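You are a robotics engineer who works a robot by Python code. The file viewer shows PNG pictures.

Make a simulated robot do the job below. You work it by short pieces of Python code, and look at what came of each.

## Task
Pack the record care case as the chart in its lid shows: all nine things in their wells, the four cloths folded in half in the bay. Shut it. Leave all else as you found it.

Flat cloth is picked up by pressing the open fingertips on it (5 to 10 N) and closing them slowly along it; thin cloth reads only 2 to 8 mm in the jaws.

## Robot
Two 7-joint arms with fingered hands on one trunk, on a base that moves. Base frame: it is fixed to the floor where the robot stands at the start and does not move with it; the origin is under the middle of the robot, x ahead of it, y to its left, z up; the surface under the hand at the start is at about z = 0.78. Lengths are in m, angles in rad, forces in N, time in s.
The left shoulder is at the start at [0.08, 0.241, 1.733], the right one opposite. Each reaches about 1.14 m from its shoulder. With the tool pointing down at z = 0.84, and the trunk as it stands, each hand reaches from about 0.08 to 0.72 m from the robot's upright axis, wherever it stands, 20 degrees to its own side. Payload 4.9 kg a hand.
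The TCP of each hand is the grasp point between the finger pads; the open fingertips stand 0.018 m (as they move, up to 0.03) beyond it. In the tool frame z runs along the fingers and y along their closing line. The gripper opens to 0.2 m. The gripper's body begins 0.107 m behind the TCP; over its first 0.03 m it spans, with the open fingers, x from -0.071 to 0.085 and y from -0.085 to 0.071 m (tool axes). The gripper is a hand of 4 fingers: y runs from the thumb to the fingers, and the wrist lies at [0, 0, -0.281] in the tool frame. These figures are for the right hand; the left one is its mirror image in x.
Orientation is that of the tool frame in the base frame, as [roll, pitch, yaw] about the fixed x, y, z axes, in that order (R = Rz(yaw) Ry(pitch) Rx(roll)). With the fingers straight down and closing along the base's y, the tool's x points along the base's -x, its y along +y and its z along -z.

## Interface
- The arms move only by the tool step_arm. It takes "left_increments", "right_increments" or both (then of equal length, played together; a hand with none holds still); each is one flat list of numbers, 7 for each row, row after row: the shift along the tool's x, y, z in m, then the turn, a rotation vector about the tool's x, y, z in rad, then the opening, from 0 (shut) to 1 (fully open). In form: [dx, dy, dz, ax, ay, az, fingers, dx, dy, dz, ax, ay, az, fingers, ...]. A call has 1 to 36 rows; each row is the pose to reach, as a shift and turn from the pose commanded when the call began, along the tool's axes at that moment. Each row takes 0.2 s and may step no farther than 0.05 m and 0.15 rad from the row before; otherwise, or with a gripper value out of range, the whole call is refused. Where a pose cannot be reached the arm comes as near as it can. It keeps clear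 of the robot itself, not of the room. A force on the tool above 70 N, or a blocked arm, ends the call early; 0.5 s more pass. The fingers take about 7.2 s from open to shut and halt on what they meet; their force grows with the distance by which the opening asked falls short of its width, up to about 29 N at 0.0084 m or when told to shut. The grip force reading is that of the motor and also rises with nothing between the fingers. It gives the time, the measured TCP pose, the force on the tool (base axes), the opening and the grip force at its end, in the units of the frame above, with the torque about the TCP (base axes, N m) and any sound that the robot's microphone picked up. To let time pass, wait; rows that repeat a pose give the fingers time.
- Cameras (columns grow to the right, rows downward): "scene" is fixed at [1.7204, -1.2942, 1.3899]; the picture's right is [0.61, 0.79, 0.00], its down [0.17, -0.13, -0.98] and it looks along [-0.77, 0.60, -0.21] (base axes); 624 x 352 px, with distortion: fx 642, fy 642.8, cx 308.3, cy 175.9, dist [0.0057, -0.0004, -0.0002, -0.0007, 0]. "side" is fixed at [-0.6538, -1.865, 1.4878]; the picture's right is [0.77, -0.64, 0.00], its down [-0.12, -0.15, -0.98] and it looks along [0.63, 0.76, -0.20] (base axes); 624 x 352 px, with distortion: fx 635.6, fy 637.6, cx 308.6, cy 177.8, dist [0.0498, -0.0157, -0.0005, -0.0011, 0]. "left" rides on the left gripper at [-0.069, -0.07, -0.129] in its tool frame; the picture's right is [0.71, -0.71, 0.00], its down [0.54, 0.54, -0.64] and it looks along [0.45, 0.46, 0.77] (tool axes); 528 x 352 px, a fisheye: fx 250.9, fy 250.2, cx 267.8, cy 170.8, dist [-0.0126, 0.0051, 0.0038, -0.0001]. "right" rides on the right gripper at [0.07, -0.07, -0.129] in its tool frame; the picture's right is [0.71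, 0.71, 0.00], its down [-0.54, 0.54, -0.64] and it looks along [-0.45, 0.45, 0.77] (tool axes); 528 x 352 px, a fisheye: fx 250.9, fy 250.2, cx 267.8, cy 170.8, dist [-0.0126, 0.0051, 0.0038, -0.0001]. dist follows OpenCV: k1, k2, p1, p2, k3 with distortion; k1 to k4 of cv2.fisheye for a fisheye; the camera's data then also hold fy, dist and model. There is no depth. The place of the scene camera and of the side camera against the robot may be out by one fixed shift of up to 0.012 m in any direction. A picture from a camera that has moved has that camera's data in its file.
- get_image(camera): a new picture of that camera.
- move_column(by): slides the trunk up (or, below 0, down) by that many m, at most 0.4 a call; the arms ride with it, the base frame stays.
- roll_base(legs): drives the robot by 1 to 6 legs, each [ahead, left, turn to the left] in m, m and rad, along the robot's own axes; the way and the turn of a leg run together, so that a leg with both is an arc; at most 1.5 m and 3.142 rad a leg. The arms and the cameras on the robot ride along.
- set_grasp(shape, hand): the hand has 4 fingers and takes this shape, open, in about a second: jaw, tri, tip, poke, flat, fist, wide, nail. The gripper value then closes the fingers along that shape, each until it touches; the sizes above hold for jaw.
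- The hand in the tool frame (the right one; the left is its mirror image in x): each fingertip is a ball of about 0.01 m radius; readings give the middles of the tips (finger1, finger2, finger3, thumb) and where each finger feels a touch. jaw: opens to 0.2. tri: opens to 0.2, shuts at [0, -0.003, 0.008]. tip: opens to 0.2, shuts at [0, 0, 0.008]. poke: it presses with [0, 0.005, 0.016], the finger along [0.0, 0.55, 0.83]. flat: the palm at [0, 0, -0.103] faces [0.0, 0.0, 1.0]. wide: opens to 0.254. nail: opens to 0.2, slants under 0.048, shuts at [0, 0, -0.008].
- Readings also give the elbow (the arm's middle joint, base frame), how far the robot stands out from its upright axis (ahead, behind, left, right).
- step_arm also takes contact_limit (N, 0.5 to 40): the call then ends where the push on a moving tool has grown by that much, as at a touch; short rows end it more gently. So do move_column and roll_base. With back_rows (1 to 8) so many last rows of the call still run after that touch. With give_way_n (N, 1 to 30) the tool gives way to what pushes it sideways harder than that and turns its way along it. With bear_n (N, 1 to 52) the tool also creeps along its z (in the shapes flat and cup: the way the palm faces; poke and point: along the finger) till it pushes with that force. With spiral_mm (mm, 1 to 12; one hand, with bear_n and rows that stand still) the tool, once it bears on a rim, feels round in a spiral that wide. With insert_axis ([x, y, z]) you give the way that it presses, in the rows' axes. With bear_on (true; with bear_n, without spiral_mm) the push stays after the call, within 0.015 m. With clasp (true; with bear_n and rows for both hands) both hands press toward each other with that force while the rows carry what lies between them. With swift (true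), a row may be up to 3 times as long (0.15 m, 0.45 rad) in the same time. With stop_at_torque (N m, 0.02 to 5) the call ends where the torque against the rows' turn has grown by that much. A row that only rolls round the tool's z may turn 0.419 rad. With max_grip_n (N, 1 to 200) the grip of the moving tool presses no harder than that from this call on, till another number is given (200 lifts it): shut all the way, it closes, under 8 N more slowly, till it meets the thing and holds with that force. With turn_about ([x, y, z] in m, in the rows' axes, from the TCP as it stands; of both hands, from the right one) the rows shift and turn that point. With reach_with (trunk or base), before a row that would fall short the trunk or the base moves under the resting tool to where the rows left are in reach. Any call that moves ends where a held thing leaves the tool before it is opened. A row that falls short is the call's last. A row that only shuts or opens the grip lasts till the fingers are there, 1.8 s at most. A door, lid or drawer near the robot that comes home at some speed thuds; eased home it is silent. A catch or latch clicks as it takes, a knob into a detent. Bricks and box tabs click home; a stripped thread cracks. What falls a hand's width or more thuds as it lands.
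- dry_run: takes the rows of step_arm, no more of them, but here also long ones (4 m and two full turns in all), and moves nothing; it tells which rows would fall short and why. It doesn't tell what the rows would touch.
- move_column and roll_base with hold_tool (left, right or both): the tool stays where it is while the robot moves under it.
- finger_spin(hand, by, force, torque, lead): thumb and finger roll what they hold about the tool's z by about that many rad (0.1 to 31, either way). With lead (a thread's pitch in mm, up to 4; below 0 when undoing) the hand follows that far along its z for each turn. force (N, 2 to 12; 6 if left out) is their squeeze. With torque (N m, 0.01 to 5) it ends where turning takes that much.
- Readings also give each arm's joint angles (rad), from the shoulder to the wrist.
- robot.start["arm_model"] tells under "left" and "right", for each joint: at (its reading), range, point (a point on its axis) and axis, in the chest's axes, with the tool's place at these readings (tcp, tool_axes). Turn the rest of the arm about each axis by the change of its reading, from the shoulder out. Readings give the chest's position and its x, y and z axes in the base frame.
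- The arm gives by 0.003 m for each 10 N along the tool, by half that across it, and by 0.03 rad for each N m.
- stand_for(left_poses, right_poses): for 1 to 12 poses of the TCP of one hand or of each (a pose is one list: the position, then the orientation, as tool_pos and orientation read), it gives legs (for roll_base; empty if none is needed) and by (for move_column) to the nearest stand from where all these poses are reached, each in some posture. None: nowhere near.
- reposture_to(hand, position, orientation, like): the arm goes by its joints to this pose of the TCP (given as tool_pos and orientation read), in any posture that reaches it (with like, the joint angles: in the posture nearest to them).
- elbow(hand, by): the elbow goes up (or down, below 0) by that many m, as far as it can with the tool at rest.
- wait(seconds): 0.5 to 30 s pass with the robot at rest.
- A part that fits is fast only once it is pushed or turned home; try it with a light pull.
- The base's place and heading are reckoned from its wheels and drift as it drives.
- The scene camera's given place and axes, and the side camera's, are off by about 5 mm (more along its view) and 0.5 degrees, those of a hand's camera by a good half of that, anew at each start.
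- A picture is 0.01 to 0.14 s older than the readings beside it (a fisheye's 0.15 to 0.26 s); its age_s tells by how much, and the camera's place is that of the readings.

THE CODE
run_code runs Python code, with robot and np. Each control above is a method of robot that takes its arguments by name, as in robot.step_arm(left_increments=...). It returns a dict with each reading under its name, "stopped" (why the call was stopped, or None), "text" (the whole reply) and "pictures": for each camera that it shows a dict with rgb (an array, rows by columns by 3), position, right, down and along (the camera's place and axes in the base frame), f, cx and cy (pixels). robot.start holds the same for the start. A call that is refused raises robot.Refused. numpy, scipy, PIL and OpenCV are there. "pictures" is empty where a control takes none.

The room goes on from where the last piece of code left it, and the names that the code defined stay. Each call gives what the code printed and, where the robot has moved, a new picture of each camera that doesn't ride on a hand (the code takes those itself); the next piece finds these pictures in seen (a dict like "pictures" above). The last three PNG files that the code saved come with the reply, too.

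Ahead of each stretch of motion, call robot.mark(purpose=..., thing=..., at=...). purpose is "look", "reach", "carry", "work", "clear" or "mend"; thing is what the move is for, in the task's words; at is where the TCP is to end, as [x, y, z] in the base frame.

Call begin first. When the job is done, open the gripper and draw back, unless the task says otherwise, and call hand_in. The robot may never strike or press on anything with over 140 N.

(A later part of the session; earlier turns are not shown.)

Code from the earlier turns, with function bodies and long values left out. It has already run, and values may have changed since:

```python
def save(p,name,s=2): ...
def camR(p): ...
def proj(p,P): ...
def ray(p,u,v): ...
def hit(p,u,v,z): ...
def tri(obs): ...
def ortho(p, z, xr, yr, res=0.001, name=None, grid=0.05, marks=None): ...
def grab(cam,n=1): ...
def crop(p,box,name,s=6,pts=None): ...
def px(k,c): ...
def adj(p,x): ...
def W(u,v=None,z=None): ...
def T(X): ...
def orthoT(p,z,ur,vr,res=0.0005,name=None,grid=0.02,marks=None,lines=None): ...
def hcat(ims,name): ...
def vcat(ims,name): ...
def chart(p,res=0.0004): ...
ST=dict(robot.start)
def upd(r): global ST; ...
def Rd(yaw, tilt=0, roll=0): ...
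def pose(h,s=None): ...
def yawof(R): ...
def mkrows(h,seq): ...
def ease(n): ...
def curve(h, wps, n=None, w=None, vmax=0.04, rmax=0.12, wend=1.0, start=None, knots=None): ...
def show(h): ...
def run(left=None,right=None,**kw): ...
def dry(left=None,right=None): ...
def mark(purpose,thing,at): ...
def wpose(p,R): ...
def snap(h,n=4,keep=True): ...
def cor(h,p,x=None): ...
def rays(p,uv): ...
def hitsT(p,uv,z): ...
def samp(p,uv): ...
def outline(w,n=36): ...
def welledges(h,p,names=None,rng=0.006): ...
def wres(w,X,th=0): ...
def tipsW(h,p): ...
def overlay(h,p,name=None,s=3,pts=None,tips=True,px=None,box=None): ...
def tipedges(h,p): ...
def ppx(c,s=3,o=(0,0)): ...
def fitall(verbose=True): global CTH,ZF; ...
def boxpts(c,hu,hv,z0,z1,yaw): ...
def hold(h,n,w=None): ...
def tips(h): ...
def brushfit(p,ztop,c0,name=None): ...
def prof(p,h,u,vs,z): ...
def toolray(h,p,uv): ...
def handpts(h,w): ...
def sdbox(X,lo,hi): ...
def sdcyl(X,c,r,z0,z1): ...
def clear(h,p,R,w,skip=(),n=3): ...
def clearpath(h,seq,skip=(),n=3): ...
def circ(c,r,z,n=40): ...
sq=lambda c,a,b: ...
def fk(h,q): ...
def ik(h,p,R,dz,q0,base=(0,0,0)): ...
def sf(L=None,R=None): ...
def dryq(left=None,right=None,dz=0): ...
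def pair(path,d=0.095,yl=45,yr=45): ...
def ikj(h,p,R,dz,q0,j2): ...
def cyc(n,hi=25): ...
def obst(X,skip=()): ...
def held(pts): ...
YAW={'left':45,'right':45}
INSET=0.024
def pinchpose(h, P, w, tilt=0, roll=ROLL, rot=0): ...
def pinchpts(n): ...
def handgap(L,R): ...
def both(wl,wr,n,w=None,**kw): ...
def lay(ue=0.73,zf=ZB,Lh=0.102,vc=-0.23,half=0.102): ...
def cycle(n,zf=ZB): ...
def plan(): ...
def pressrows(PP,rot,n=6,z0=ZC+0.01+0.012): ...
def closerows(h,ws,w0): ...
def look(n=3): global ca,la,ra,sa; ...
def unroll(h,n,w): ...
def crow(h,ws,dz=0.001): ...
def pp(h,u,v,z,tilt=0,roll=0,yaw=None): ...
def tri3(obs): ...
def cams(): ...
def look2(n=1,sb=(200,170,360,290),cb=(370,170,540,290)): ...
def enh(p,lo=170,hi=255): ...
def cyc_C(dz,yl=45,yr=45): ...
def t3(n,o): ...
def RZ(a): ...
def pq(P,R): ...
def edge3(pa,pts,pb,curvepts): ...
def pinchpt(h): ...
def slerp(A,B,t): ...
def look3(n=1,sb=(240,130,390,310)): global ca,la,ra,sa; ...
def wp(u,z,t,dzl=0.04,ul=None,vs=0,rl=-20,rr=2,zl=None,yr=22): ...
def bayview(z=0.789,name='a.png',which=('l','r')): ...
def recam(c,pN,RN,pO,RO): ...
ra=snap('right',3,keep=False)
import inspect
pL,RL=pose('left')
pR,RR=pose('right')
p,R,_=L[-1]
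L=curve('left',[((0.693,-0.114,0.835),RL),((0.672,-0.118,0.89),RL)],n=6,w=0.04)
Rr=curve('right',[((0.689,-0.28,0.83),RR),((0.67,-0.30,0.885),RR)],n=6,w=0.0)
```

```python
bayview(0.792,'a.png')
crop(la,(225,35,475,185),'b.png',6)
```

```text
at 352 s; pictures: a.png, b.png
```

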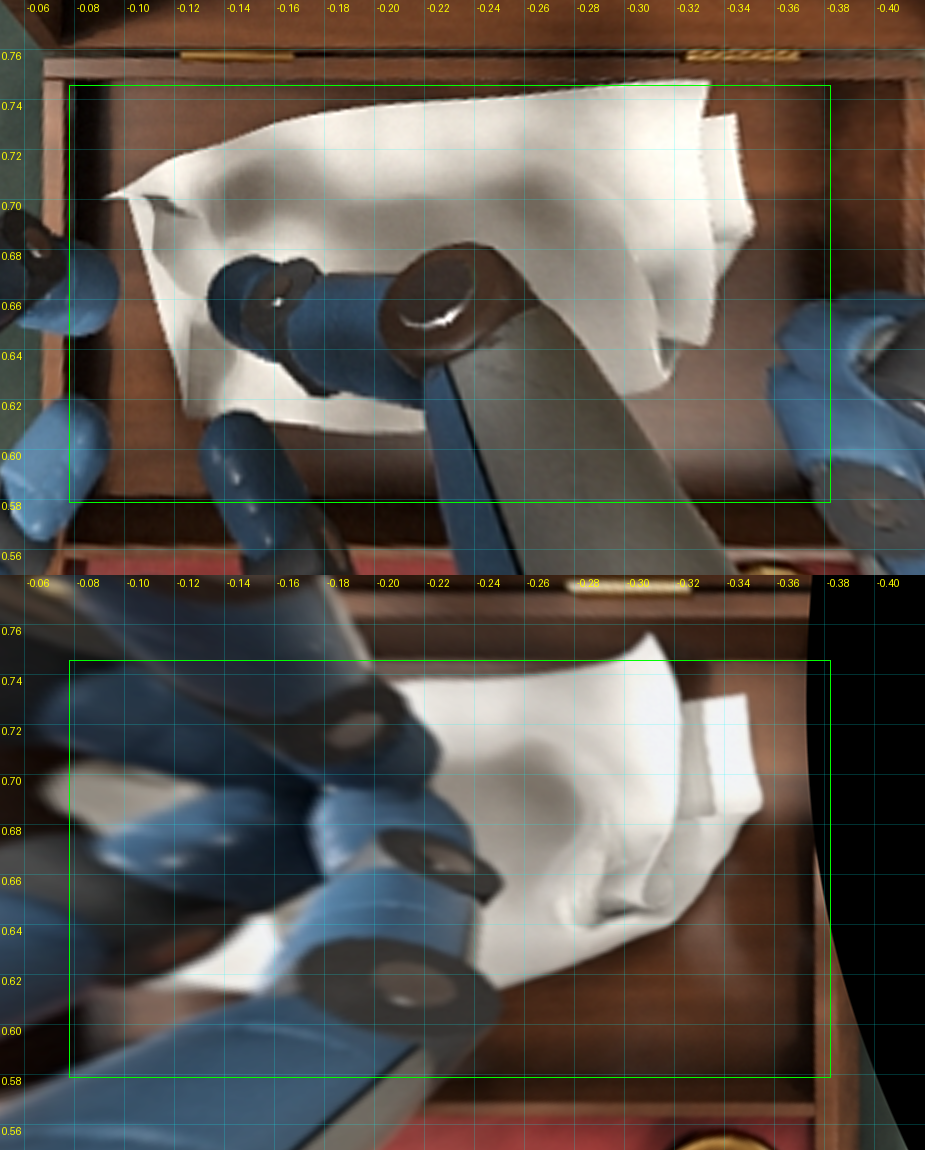

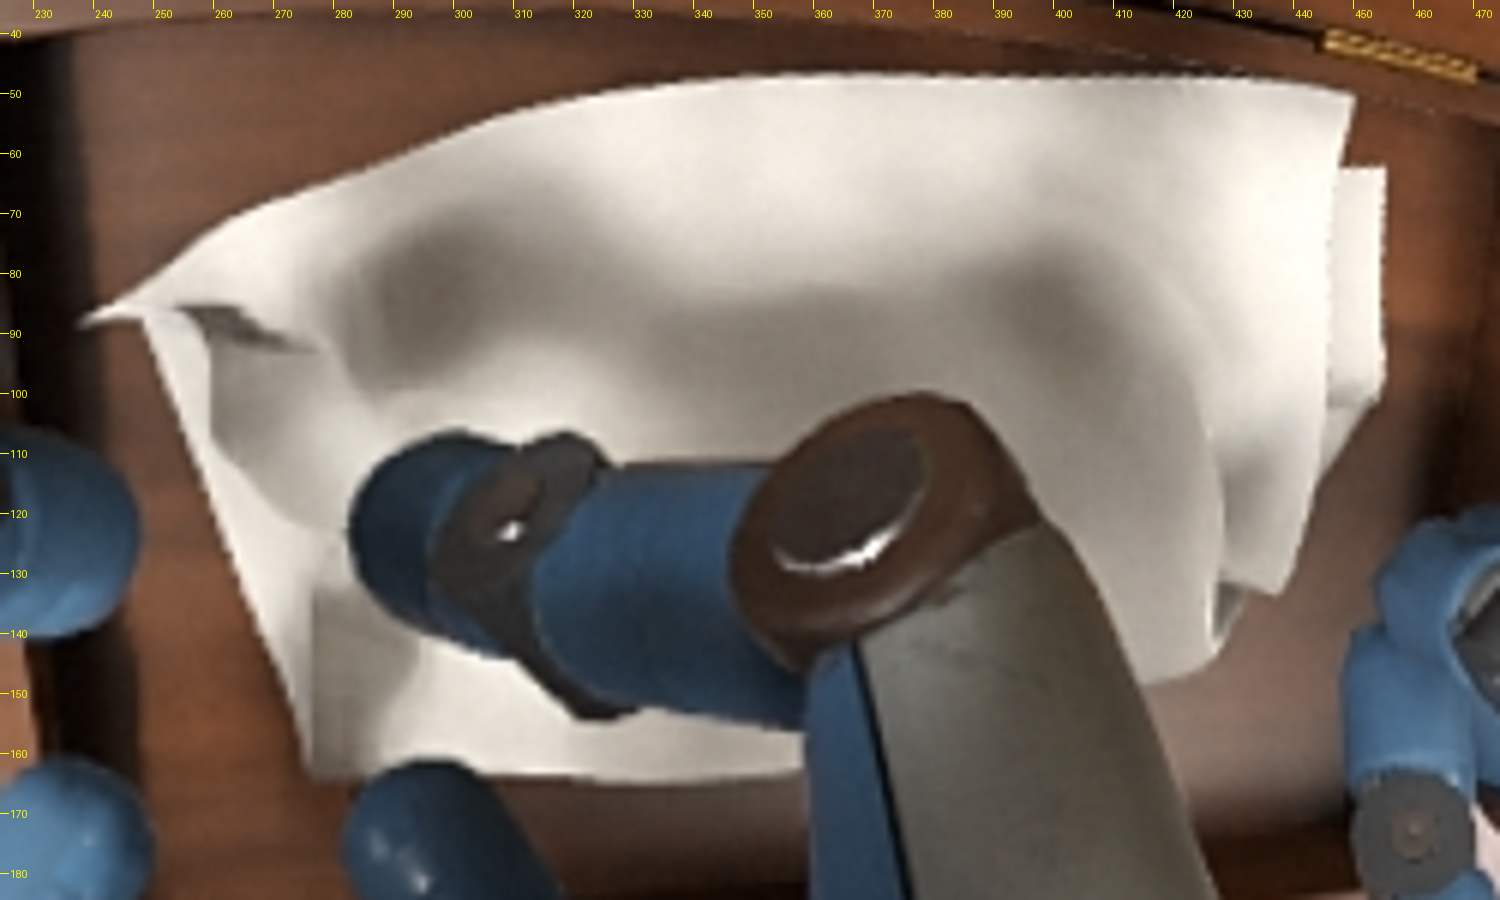

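```python
print(INSET, YAW, ST.get('chest position'), [k for k in ST.keys()])
INSET=0.040
PP,ang=pinchpts('pink'); print(PP,ang)
for yl,yr in((45,45),(30,45),(45,35),(20,45)):
    Lp=[pp('left',*PP['left'],z,0,0,yl+ang) for z in(0.87,0.79)]
    Rp=[pp('right',*PP['right'],z,0,0,yr+ang) for z in(0.87,0.79)]
    print(yl,yr,dryq(Lp,Rp))
    print(handgap([(Lp[1][0],Lp[1][1],0.25)],[(Rp[1][0],Rp[1][1],0.25)]),handgap([(Lp[1][0]-[0,0.012,0],Lp[1][1],0.0)],[(Rp[1][0]+[0,0.012,0],Rp[1][1],0.0)]))
```

```text
0.024 {'left': 45, 'right': 45} [0.0045, -0.0035, 1.4026] ['stopped', 'text', 't', 'left_tool_pos', 'left_orientation', 'left_contact_force', 'left_torque', 'left_gripper_width', 'left_grasp_force', 'left_shape', 'left_fingertips', 'left_joint angles', 'left_elbow', 'right_tool_pos', 'right_orientation', 'right_contact_force', 'right_torque', 'right_gripper_width', 'right_grasp_force', 'right_shape', 'right_fingertips', 'right_joint angles', 'right_elbow', 'trunk travel left (down, up)', 'robot x, y, heading', 'stands out', 'chest position', 'chest axes', 'pictures', 'arm_model', "right joints allow a turn about the tool's z of", 'left_mean force', 'right_mean force', 'stopped in row 5 (right hand)', "left joints allow a turn about the tool's z of", 'stopped in row 5 (left hand)', 'stopped in row 9 (left hand)', 'left_touch']
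{'left': array([0.67273581, 0.52801998]), 'right': array([0.66726419, 0.35498002])} -1.8111207921907286
45 45 every row is in reach
(0.0411, 0) (0.0286, 0)
30 45 every row is in reach
(0.0315, 0) (0.0225, 0)
45 35 every row is in reach
(0.0338, 0) (0.0242, 0)
20 45 every row is in reach
(0.0304, 0) (0.0204, 0)
at 352 s; pictures: scene, side
```

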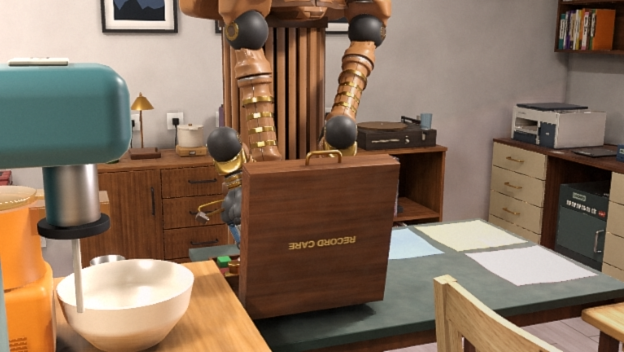

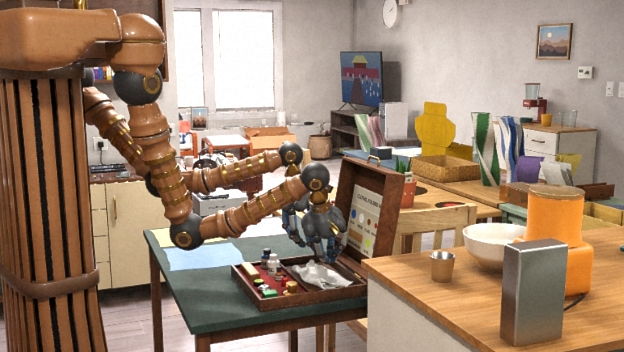

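```python
tl,RLp=pp('left',*PP['left'],0.855,0,0,45+ang); tr,RRp=pp('right',*PP['right'],0.855,0,0,45+ang)
L,Rr=both([((0.655,0.05,0.905),None),((0.665,0.38,0.90),RLp),(tl,RLp)],[((0.655,-0.13,0.905),None),((0.66,0.205,0.90),RRp),(tr,RRp)],n=18,w=0.05,vmax=0.048)
print(len(L)); clearpath('left',L); clearpath('right',Rr); print(handgap(L,Rr)); r=dry(L,Rr)
```

```text
19
clear [('lid', (0.0347, 1)), ('lwall', (0.0525, 0)), ('wash', (0.0765, 1))]
clear [('lwall', (0.0696, 7)), ('counter', (0.0701, 0)), ('lid', (0.0722, 7))]
(0.0411, 18)
every row is in reach
left fingertips at the last pose, as now bent (base frame): [[0.831, 0.305, 0.852], [0.791, 0.32, 0.852], [0.777, 0.28, 0.852], [0.816, 0.266, 0.852]]
right fingertips at the last pose, as now bent (base frame): [[0.732, 0.127, 0.851], [0.736, 0.143, 0.851], [0.752, 0.138, 0.85], [0.747, 0.123, 0.851]]
at 352 s; pictures: scene, side
```

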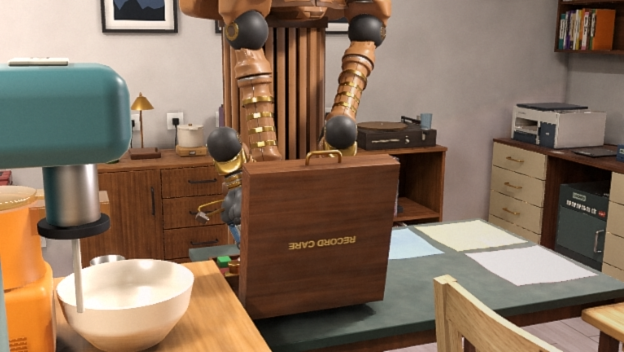

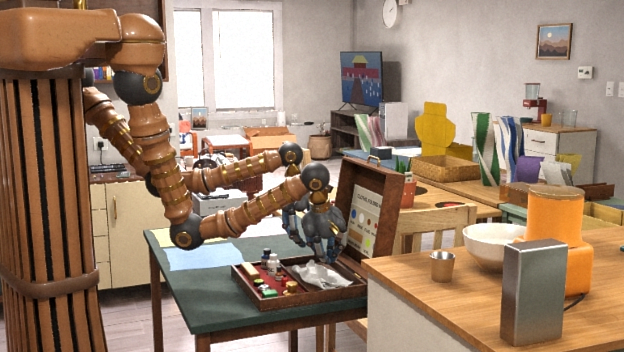

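```python
L=[(p,R,0.25) for p,R,g in L]; Rr=[(p,R,0.25) for p,R,g in Rr]
clearpath('left',L); clearpath('right',Rr); print(handgap(L,Rr))
mark('reach','pink cloth',(PP['left'][0],PP['left'][1],0.80))
run(L,Rr,max_grip_n=15)
robot.wait(seconds=0.5)
look3(2)
cl,cr=cor('left',la),cor('right',ra)
ims=[orthoT(c,0.782,(0.51,0.83),(0.28,0.60),0.0004,marks=[PP['left'],PP['right']]) for c in(cl,cr)]
hcat(ims,'c.png')
```

```text
clear [('lid', (0.0347, 1)), ('lwall', (0.0518, 0)), ('wash', (0.075, 1))]
clear [('lid', (0.062, 0)), ('counter', (0.0646, 0)), ('lwall', (0.0659, 7))]
(0.0411, 18)
t 357.7 stopped: None ["left joints allow a turn about the tool's z of: [5.236, -1.396]", "right joints allow a turn about the tool's z of: [4.538, -1.92]"]
left T [0.6739 0.5289 0.8599] yaw 42.9 z [ 0.001 -0.004 -1.   ] w 0.049 gf 0.0 F [ 0.5 -0.2 -0.1] tq [0.16 0.05 0.14] q [-0.215, 0.723, 0.534, 1.159, -0.349, -1.791, 1.721]
right T [0.6657 0.3562 0.8602] yaw 43.2 z [ 0.002 -0.006 -1.   ] w 0.0508 gf 0.0 F [-1.5 -0.9  1.5] tq [ 0.31 -0.29  0.  ] q [-0.211, 0.857, -0.689, 0.97, 0.499, -1.684, -1.243]
at 358 s; pictures: scene, side, a.png, b.png, c.png
```

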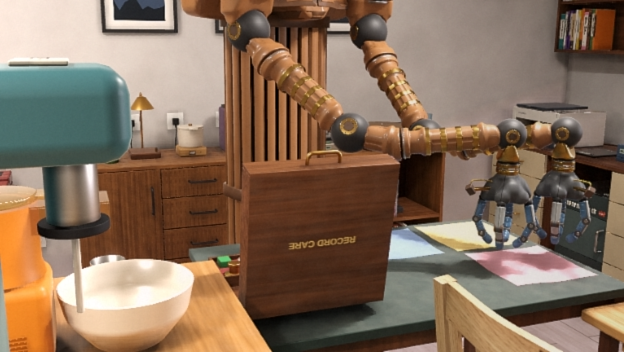

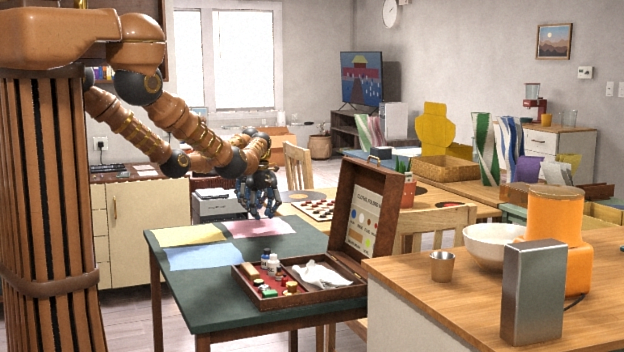

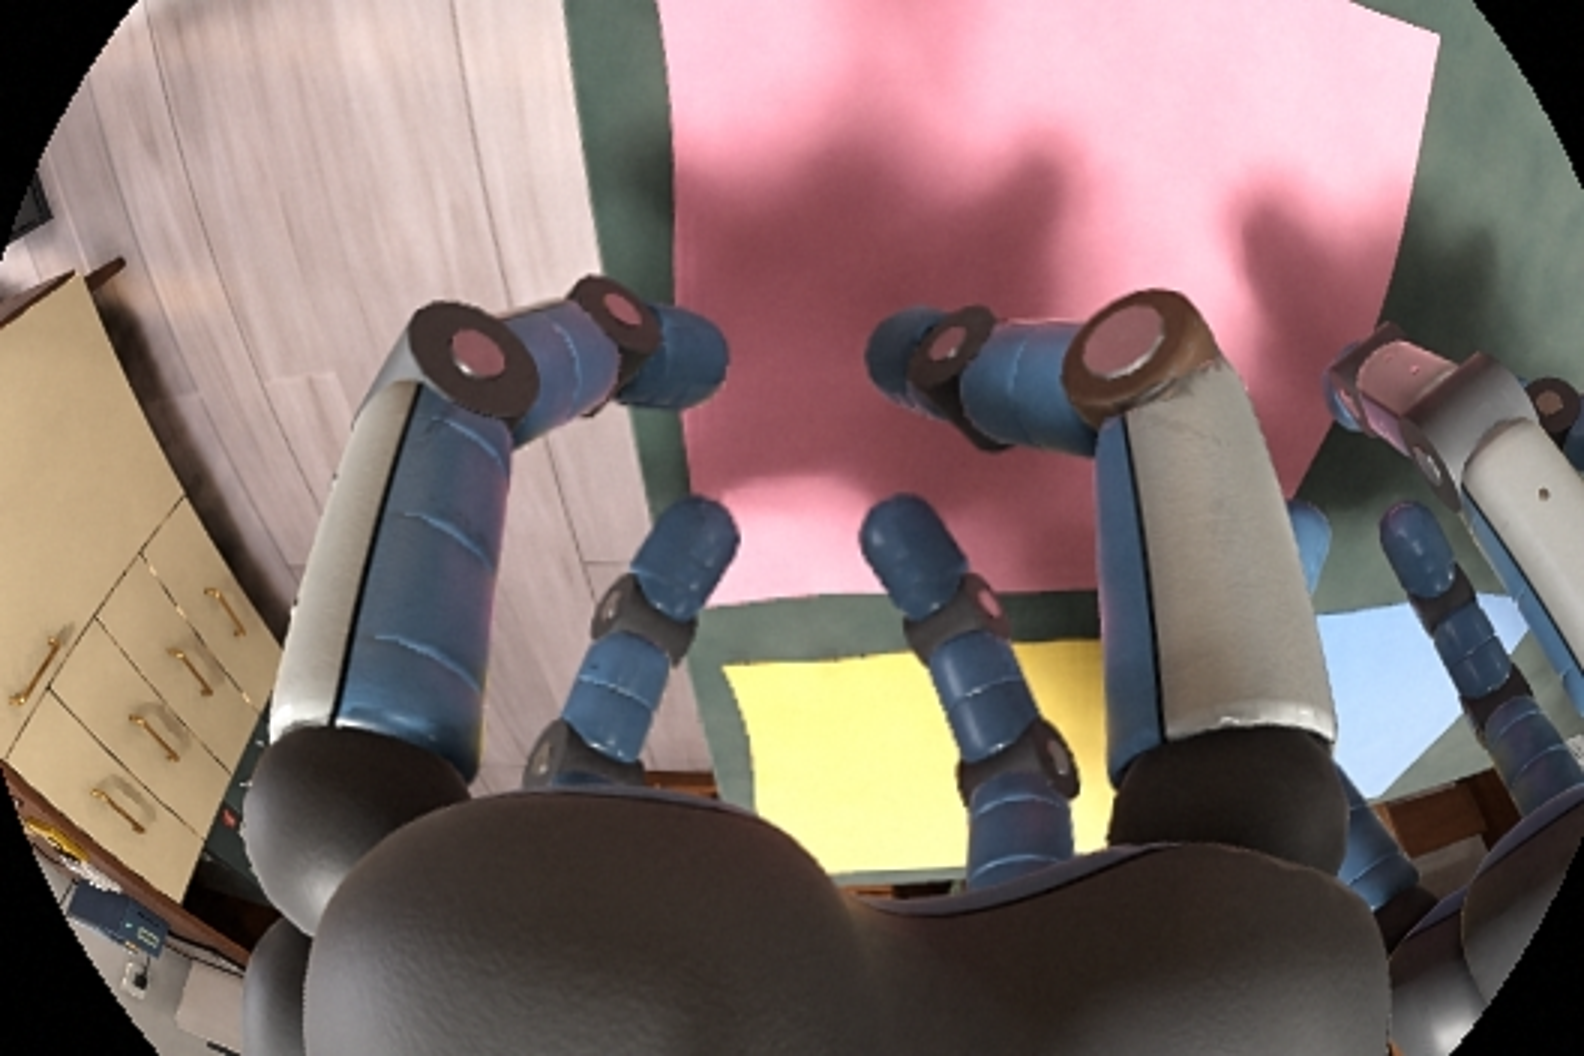

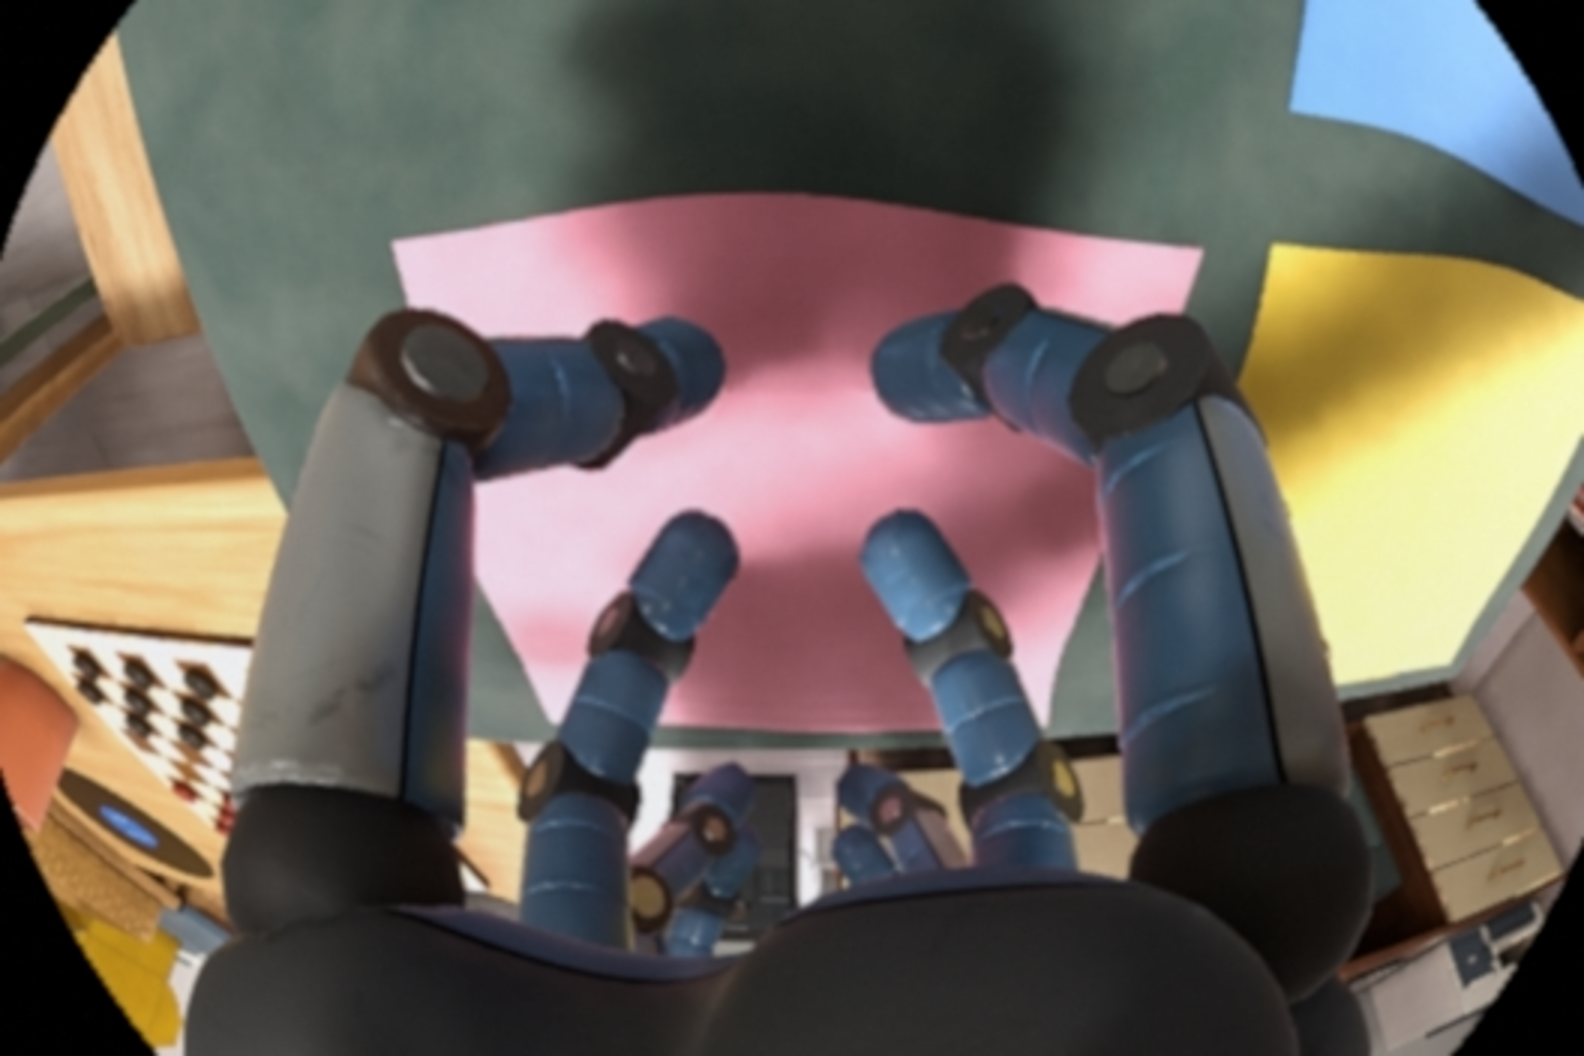

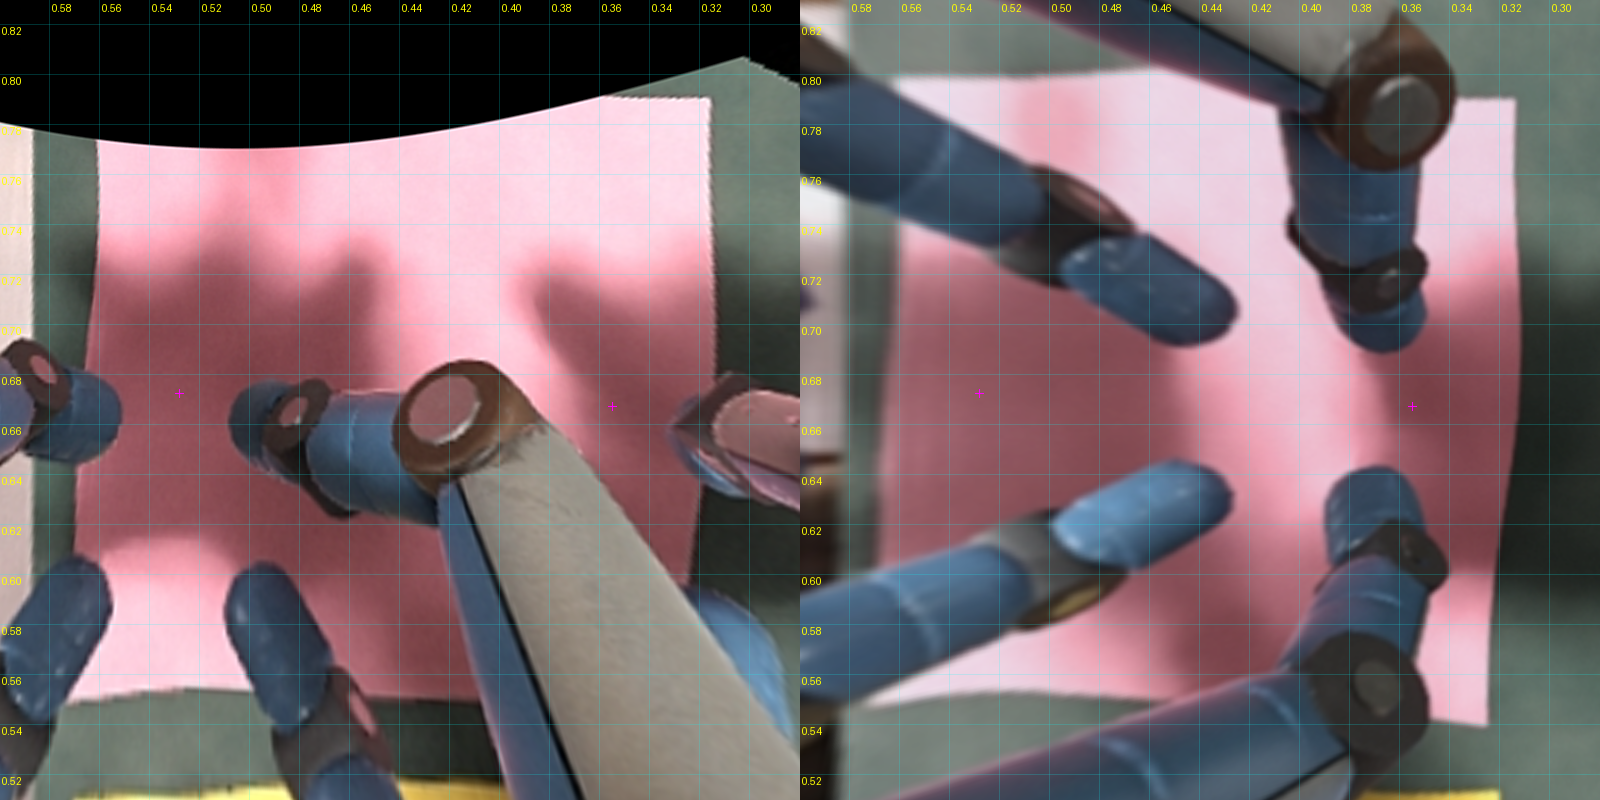

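```python
PP={'left':np.array([0.675,0.525]),'right':np.array([0.667,0.355])}
L,Rr=both([((*PP['left'],0.805),RLp)],[((*PP['right'],0.805),RRp)],n=4)
run(L,Rr)
r=run(hold('left',7),hold('right',7),bear_n=8)
tips('left');tips('right')
```

```text
t 360.1 stopped: None ["left joints allow a turn about the tool's z of: [5.236, -1.396]", "right joints allow a turn about the tool's z of: [4.538, -1.745]"]
left T [0.6756 0.5231 0.8058] yaw 43.4 z [-0.002 -0.004 -1.   ] w 0.049 gf 0.2 F [-0.4 -0.5  1.9] tq [0.13 0.09 0.13] q [-0.208, 0.705, 0.541, 1.054, -0.339, -1.676, 1.756]
right T [0.6669 0.3541 0.8053] yaw 43.2 z [ 0.001 -0.001 -1.   ] w 0.0508 gf 0.1 F [0.2 0.9 0.2] tq [-0.16  0.   -0.1 ] q [-0.236, 0.841, -0.689, 0.853, 0.489, -1.56, -1.274]
t 361.7 stopped: None ["left joints allow a turn about the tool's z of: [5.236, -1.396]", "right joints allow a turn about the tool's z of: [4.538, -1.745]"]
left T [0.675  0.5233 0.7998] yaw 43.4 z [-0.002 -0.001 -1.   ] w 0.0504 gf 0.1 F [-1.9 -0.4  8.4] tq [0.33 0.16 0.16] q [-0.204, 0.707, 0.541, 1.033, -0.34, -1.656, 1.759]
right T [0.6672 0.3543 0.7992] yaw 43.1 z [ 0. -0. -1.] w 0.0508 gf 0.1 F [-1.2  0.5  7.9] tq [-0.24  0.18 -0.13] q [-0.246, 0.846, -0.686, 0.819, 0.494, -1.539, -1.283]
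tips [[-0.0343, -0.0001, 0.0081], [-0.0001, 0.0351, 0.0078], [0.0351, 0.0002, 0.0077], [0.0, -0.0335, 0.0077]]
tips [[0.0351, -0.0005, 0.0078], [-0.0002, 0.0341, 0.0082], [-0.0355, -0.0007, 0.0082], [0.0005, -0.0349, 0.0082]]
at 362 s; pictures: scene, side
```

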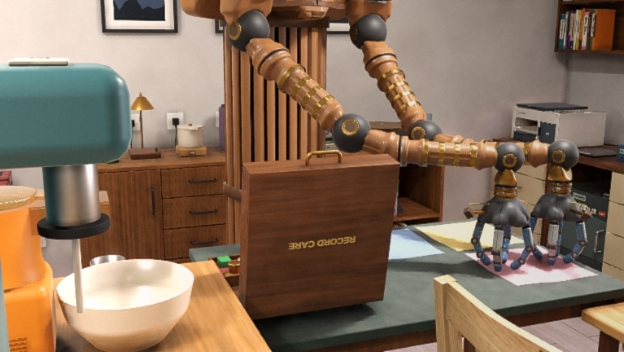

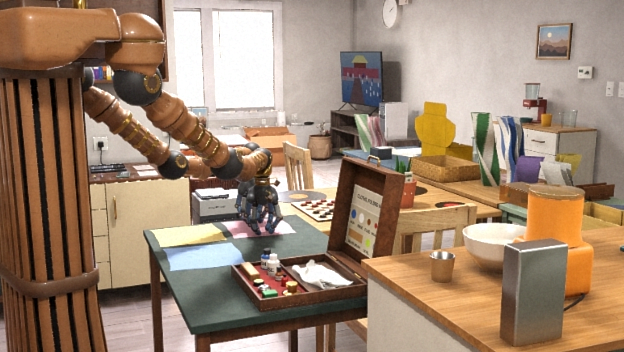

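```python
def closeboth(inw=0.010,n=9,grip=20,d=np.array([0,1.0,0])):
    pl,Rl=pose('left'); pr,Rr_=pose('right')
    d=pl-pr; d[2]=0; d/=np.linalg.norm(d)
    L=[(pl-d*inw*min(1,(i+1)/(n-1)),Rl,0.0) for i in range(n)]
    R=[(pr+d*inw*min(1,(i+1)/(n-1)),Rr_,0.0) for i in range(n)]
    return run(L,R,bear_n=8,max_grip_n=grip)
mark('work','pink cloth',(0.675,0.515,0.80))
r=closeboth()
tips('left');tips('right')
look3(1,sb=(190,160,340,290))
```

```text
t 364.0 stopped: None ["left joints allow a turn about the tool's z of: [5.236, -1.396]", "right joints allow a turn about the tool's z of: [4.538, -1.745]"]
left T [0.676  0.5132 0.8012] yaw 43.4 z [-0.002 -0.001 -1.   ] w 0.014 gf 19.8 F [-0.9 -0.6  9. ] tq [-0.11  0.15 -0.01] q [-0.223, 0.696, 0.541, 1.058, -0.337, -1.669, 1.772]
right T [0.669  0.365  0.7985] yaw 43.2 z [ 0.004  0.002 -1.   ] w 0.0157 gf 19.8 F [0.8 1.1 5.9] tq [ 0.15 -0.15 -0.17] q [-0.274, 0.873, -0.681, 0.764, 0.499, -1.513, -1.285]
tips [[-0.0077, -0.0017, 0.0083], [0.0006, 0.0147, 0.0076], [0.0119, -0.0014, 0.0087], [0.0004, -0.0191, 0.0066]]
tips [[0.0154, -0.0015, 0.0], [0.0007, 0.0148, 0.0023], [-0.0114, 0.0038, 0.0074], [0.0, -0.009, 0.0063]]
at 364 s; pictures: scene, side, a.png, b.png, c.png
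```

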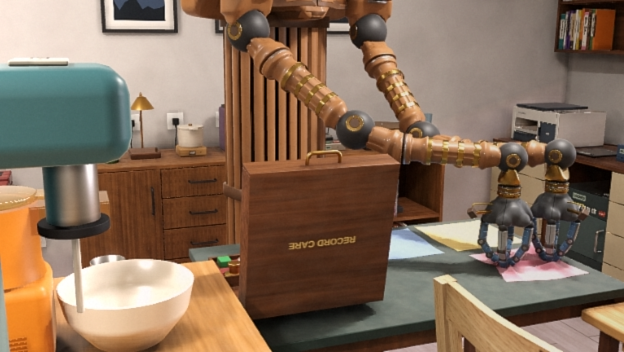

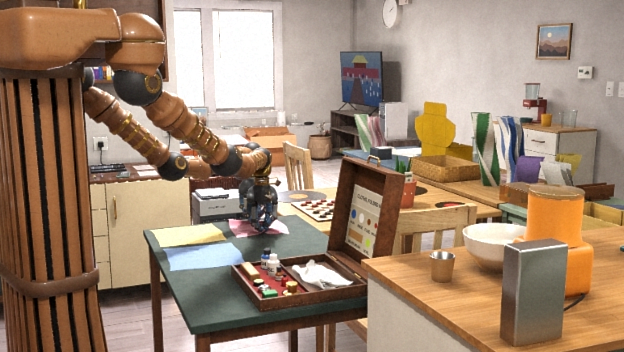

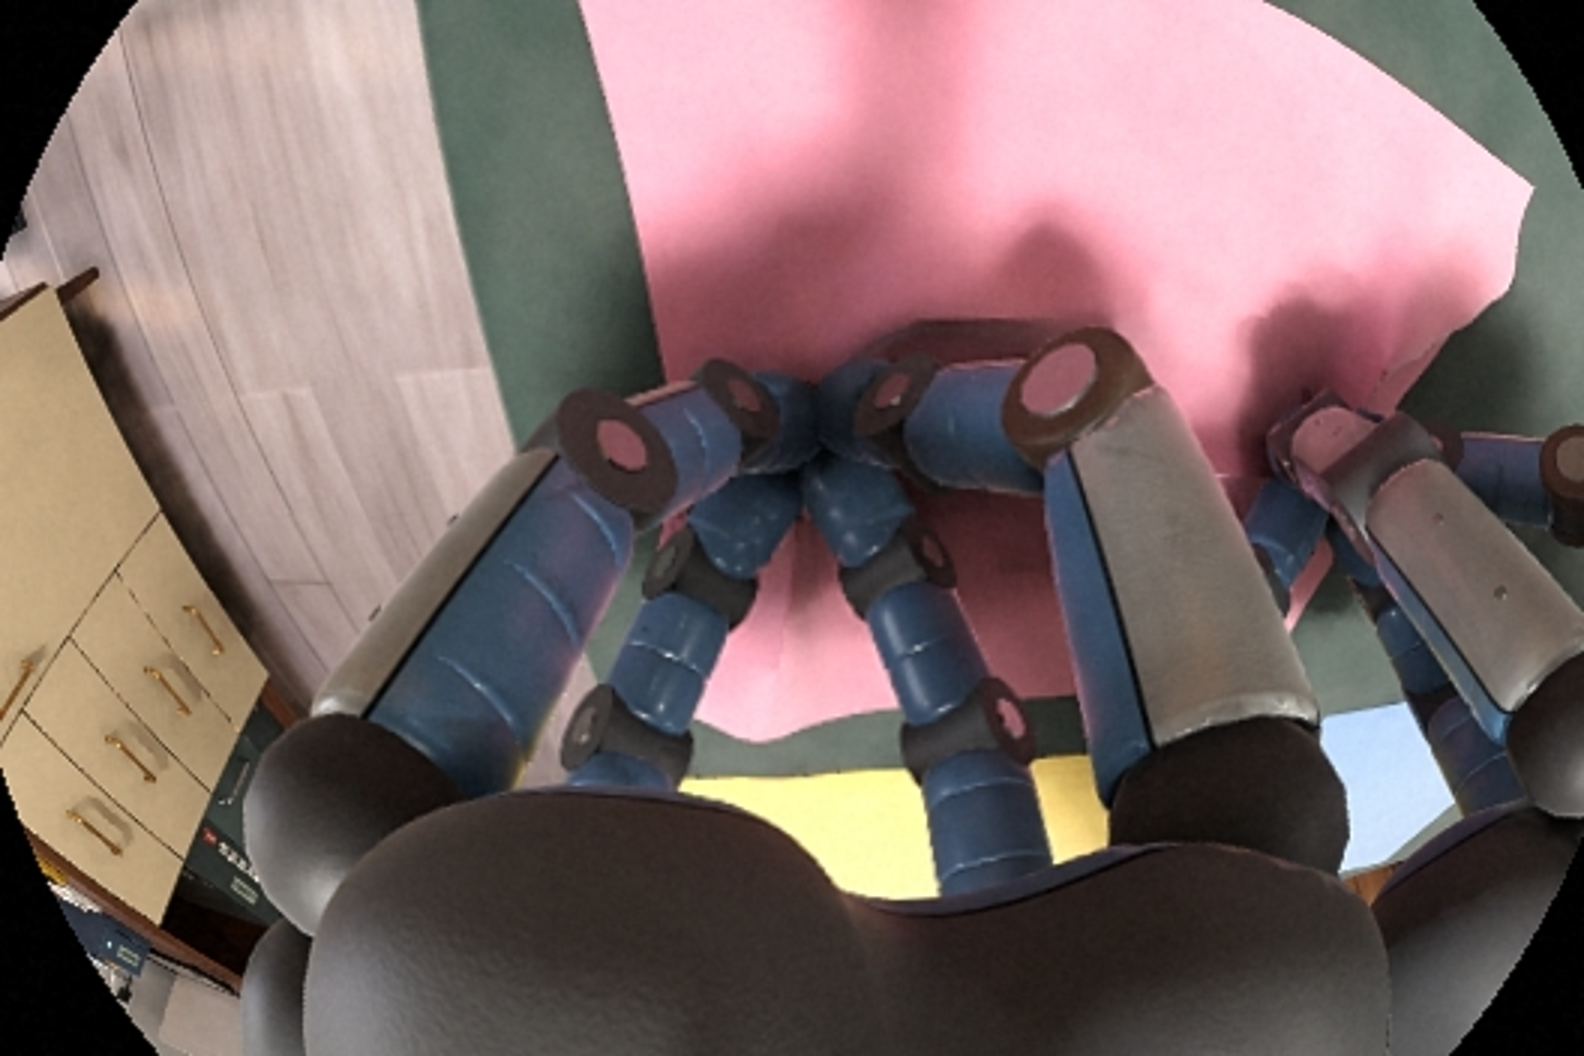

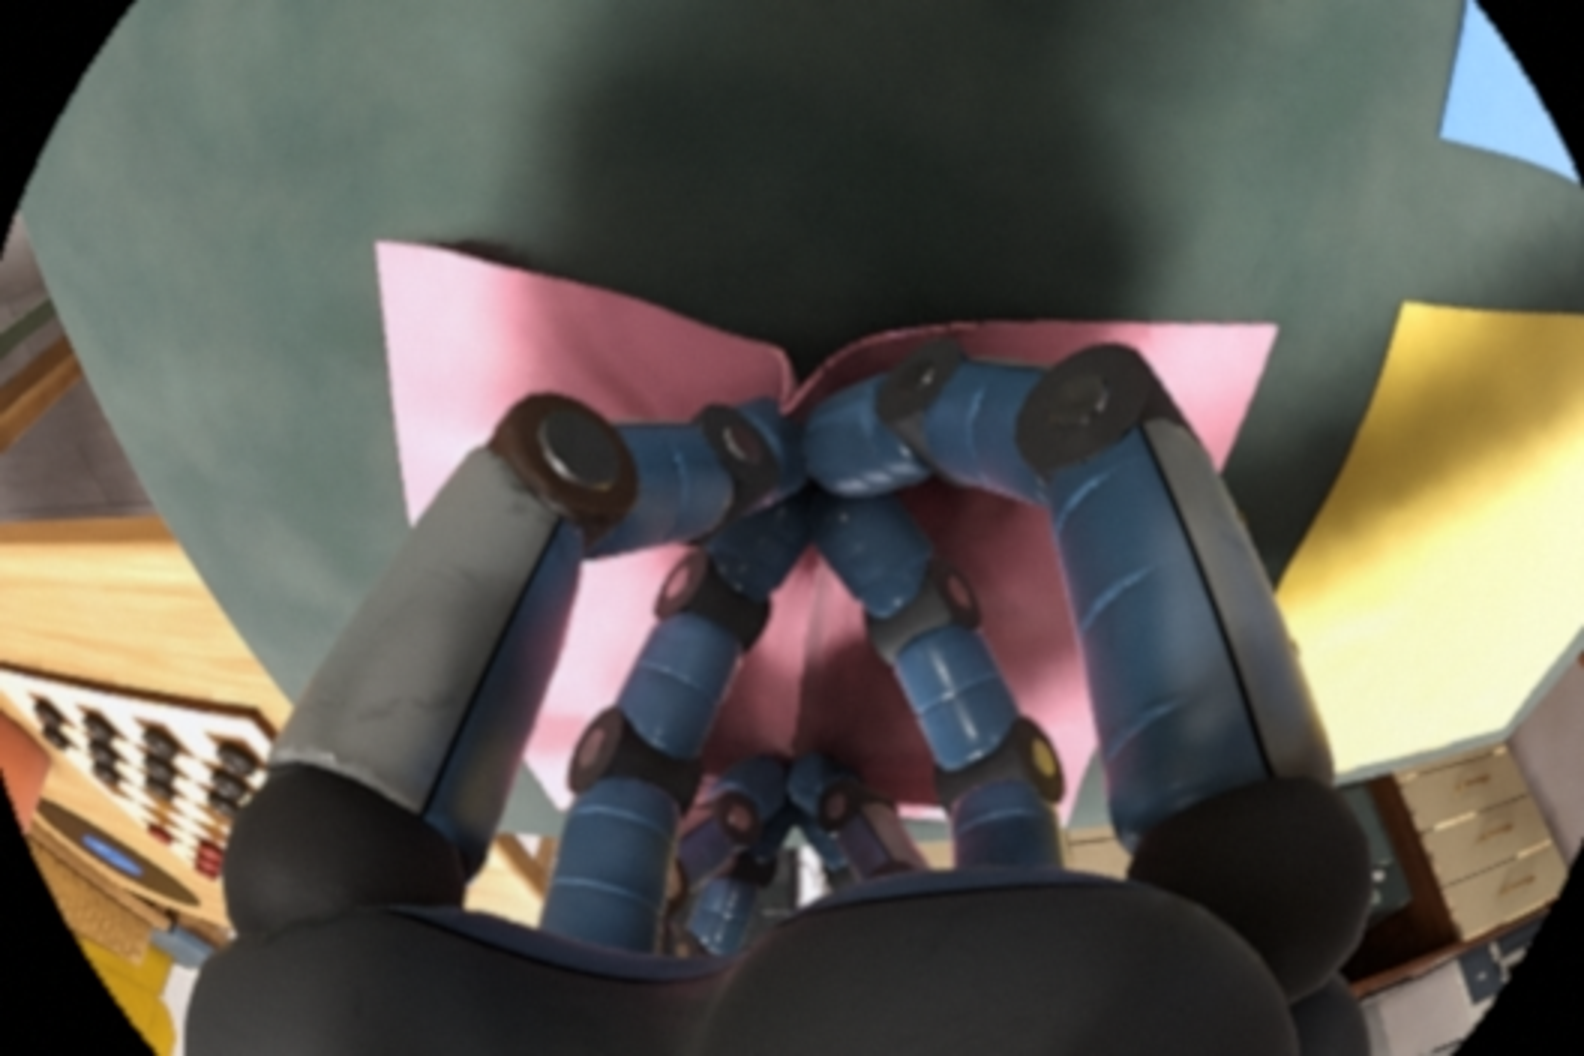

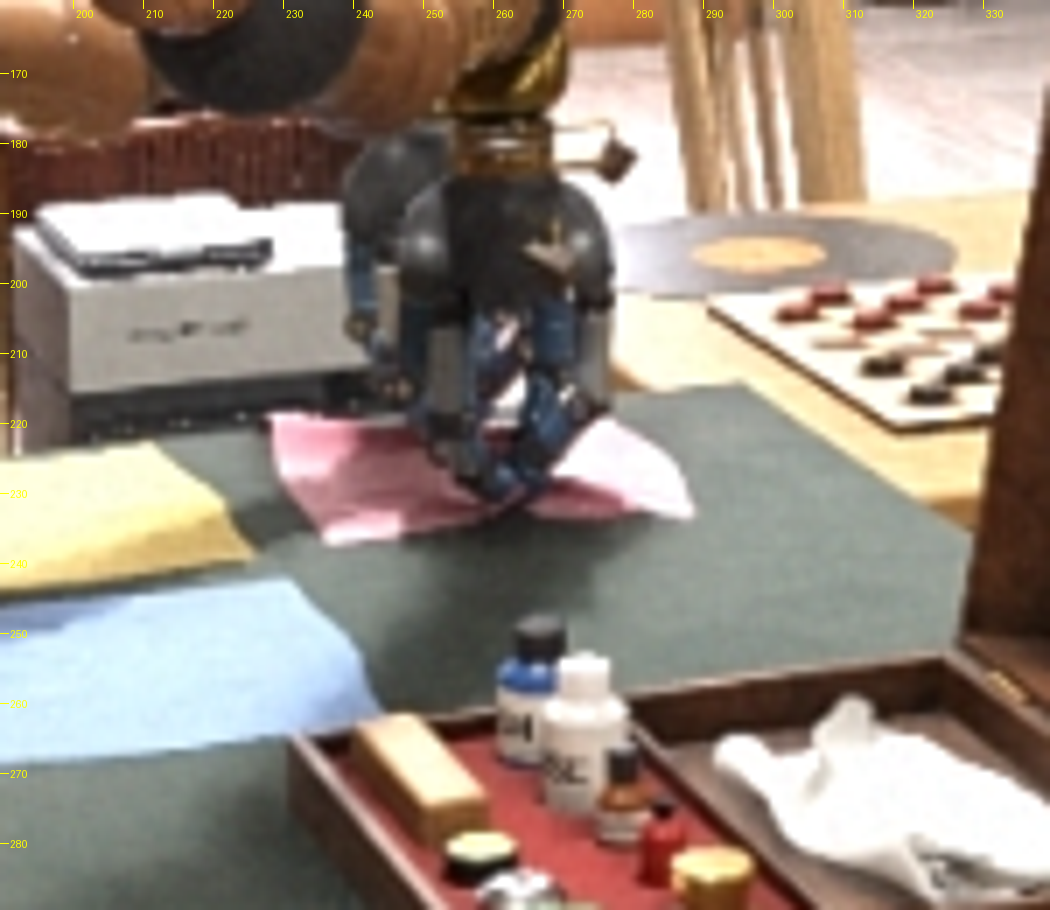

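```python
pl,Rl=pose('left'); pr,Rr_=pose('right')
mark('work','pink cloth',(0.672,0.511,0.945))
L,Rr=both([((pl[0],pl[1]-0.002,0.83),None),((0.672,pl[1]-0.002,0.945),Rl)],[((pr[0],pr[1]+0.002,0.83),None),((0.668,pr[1]+0.002,0.945),Rr_)],n=14)
print(handgap(L,Rr))
r=run(L,Rr)
robot.wait(seconds=0.5)
look3(1,sb=(190,130,340,290))
crop(grab('scene',1),(440,130,610,310),'c.png',6)
```

```text
(0.024, 13)
t 365.5 stopped: stopped in row 4 (left hand): the held thing left the tool; the commanded pose is now the measured one ["left joints allow a turn about the tool's z of: [5.236, -1.396]", "right joints allow a turn about the tool's z of: [4.538, -1.745]", 'stopped in row 4 (left hand): the held thing left the tool; the commanded pose is now the measured one']
left T [0.6749 0.5111 0.8274] yaw 43.4 z [-0.    -0.003 -1.   ] w 0.0109 gf 0.0 F [-1.6 -1.3 -0.5] tq [ 0.28 -0.22 -0.05] q [-0.237, 0.696, 0.538, 1.124, -0.339, -1.733, 1.765]
right T [0.6682 0.3653 0.8268] yaw 43.2 z [ 0. -0. -1.] w 0.0143 gf 20.0 F [-1.1  0.6 -0.9] tq [-0.13 -0.23 -0.15] q [-0.253, 0.869, -0.677, 0.848, 0.497, -1.587, -1.267]
at 371 s; pictures: scene, side, a.png, b.png, c.png
```

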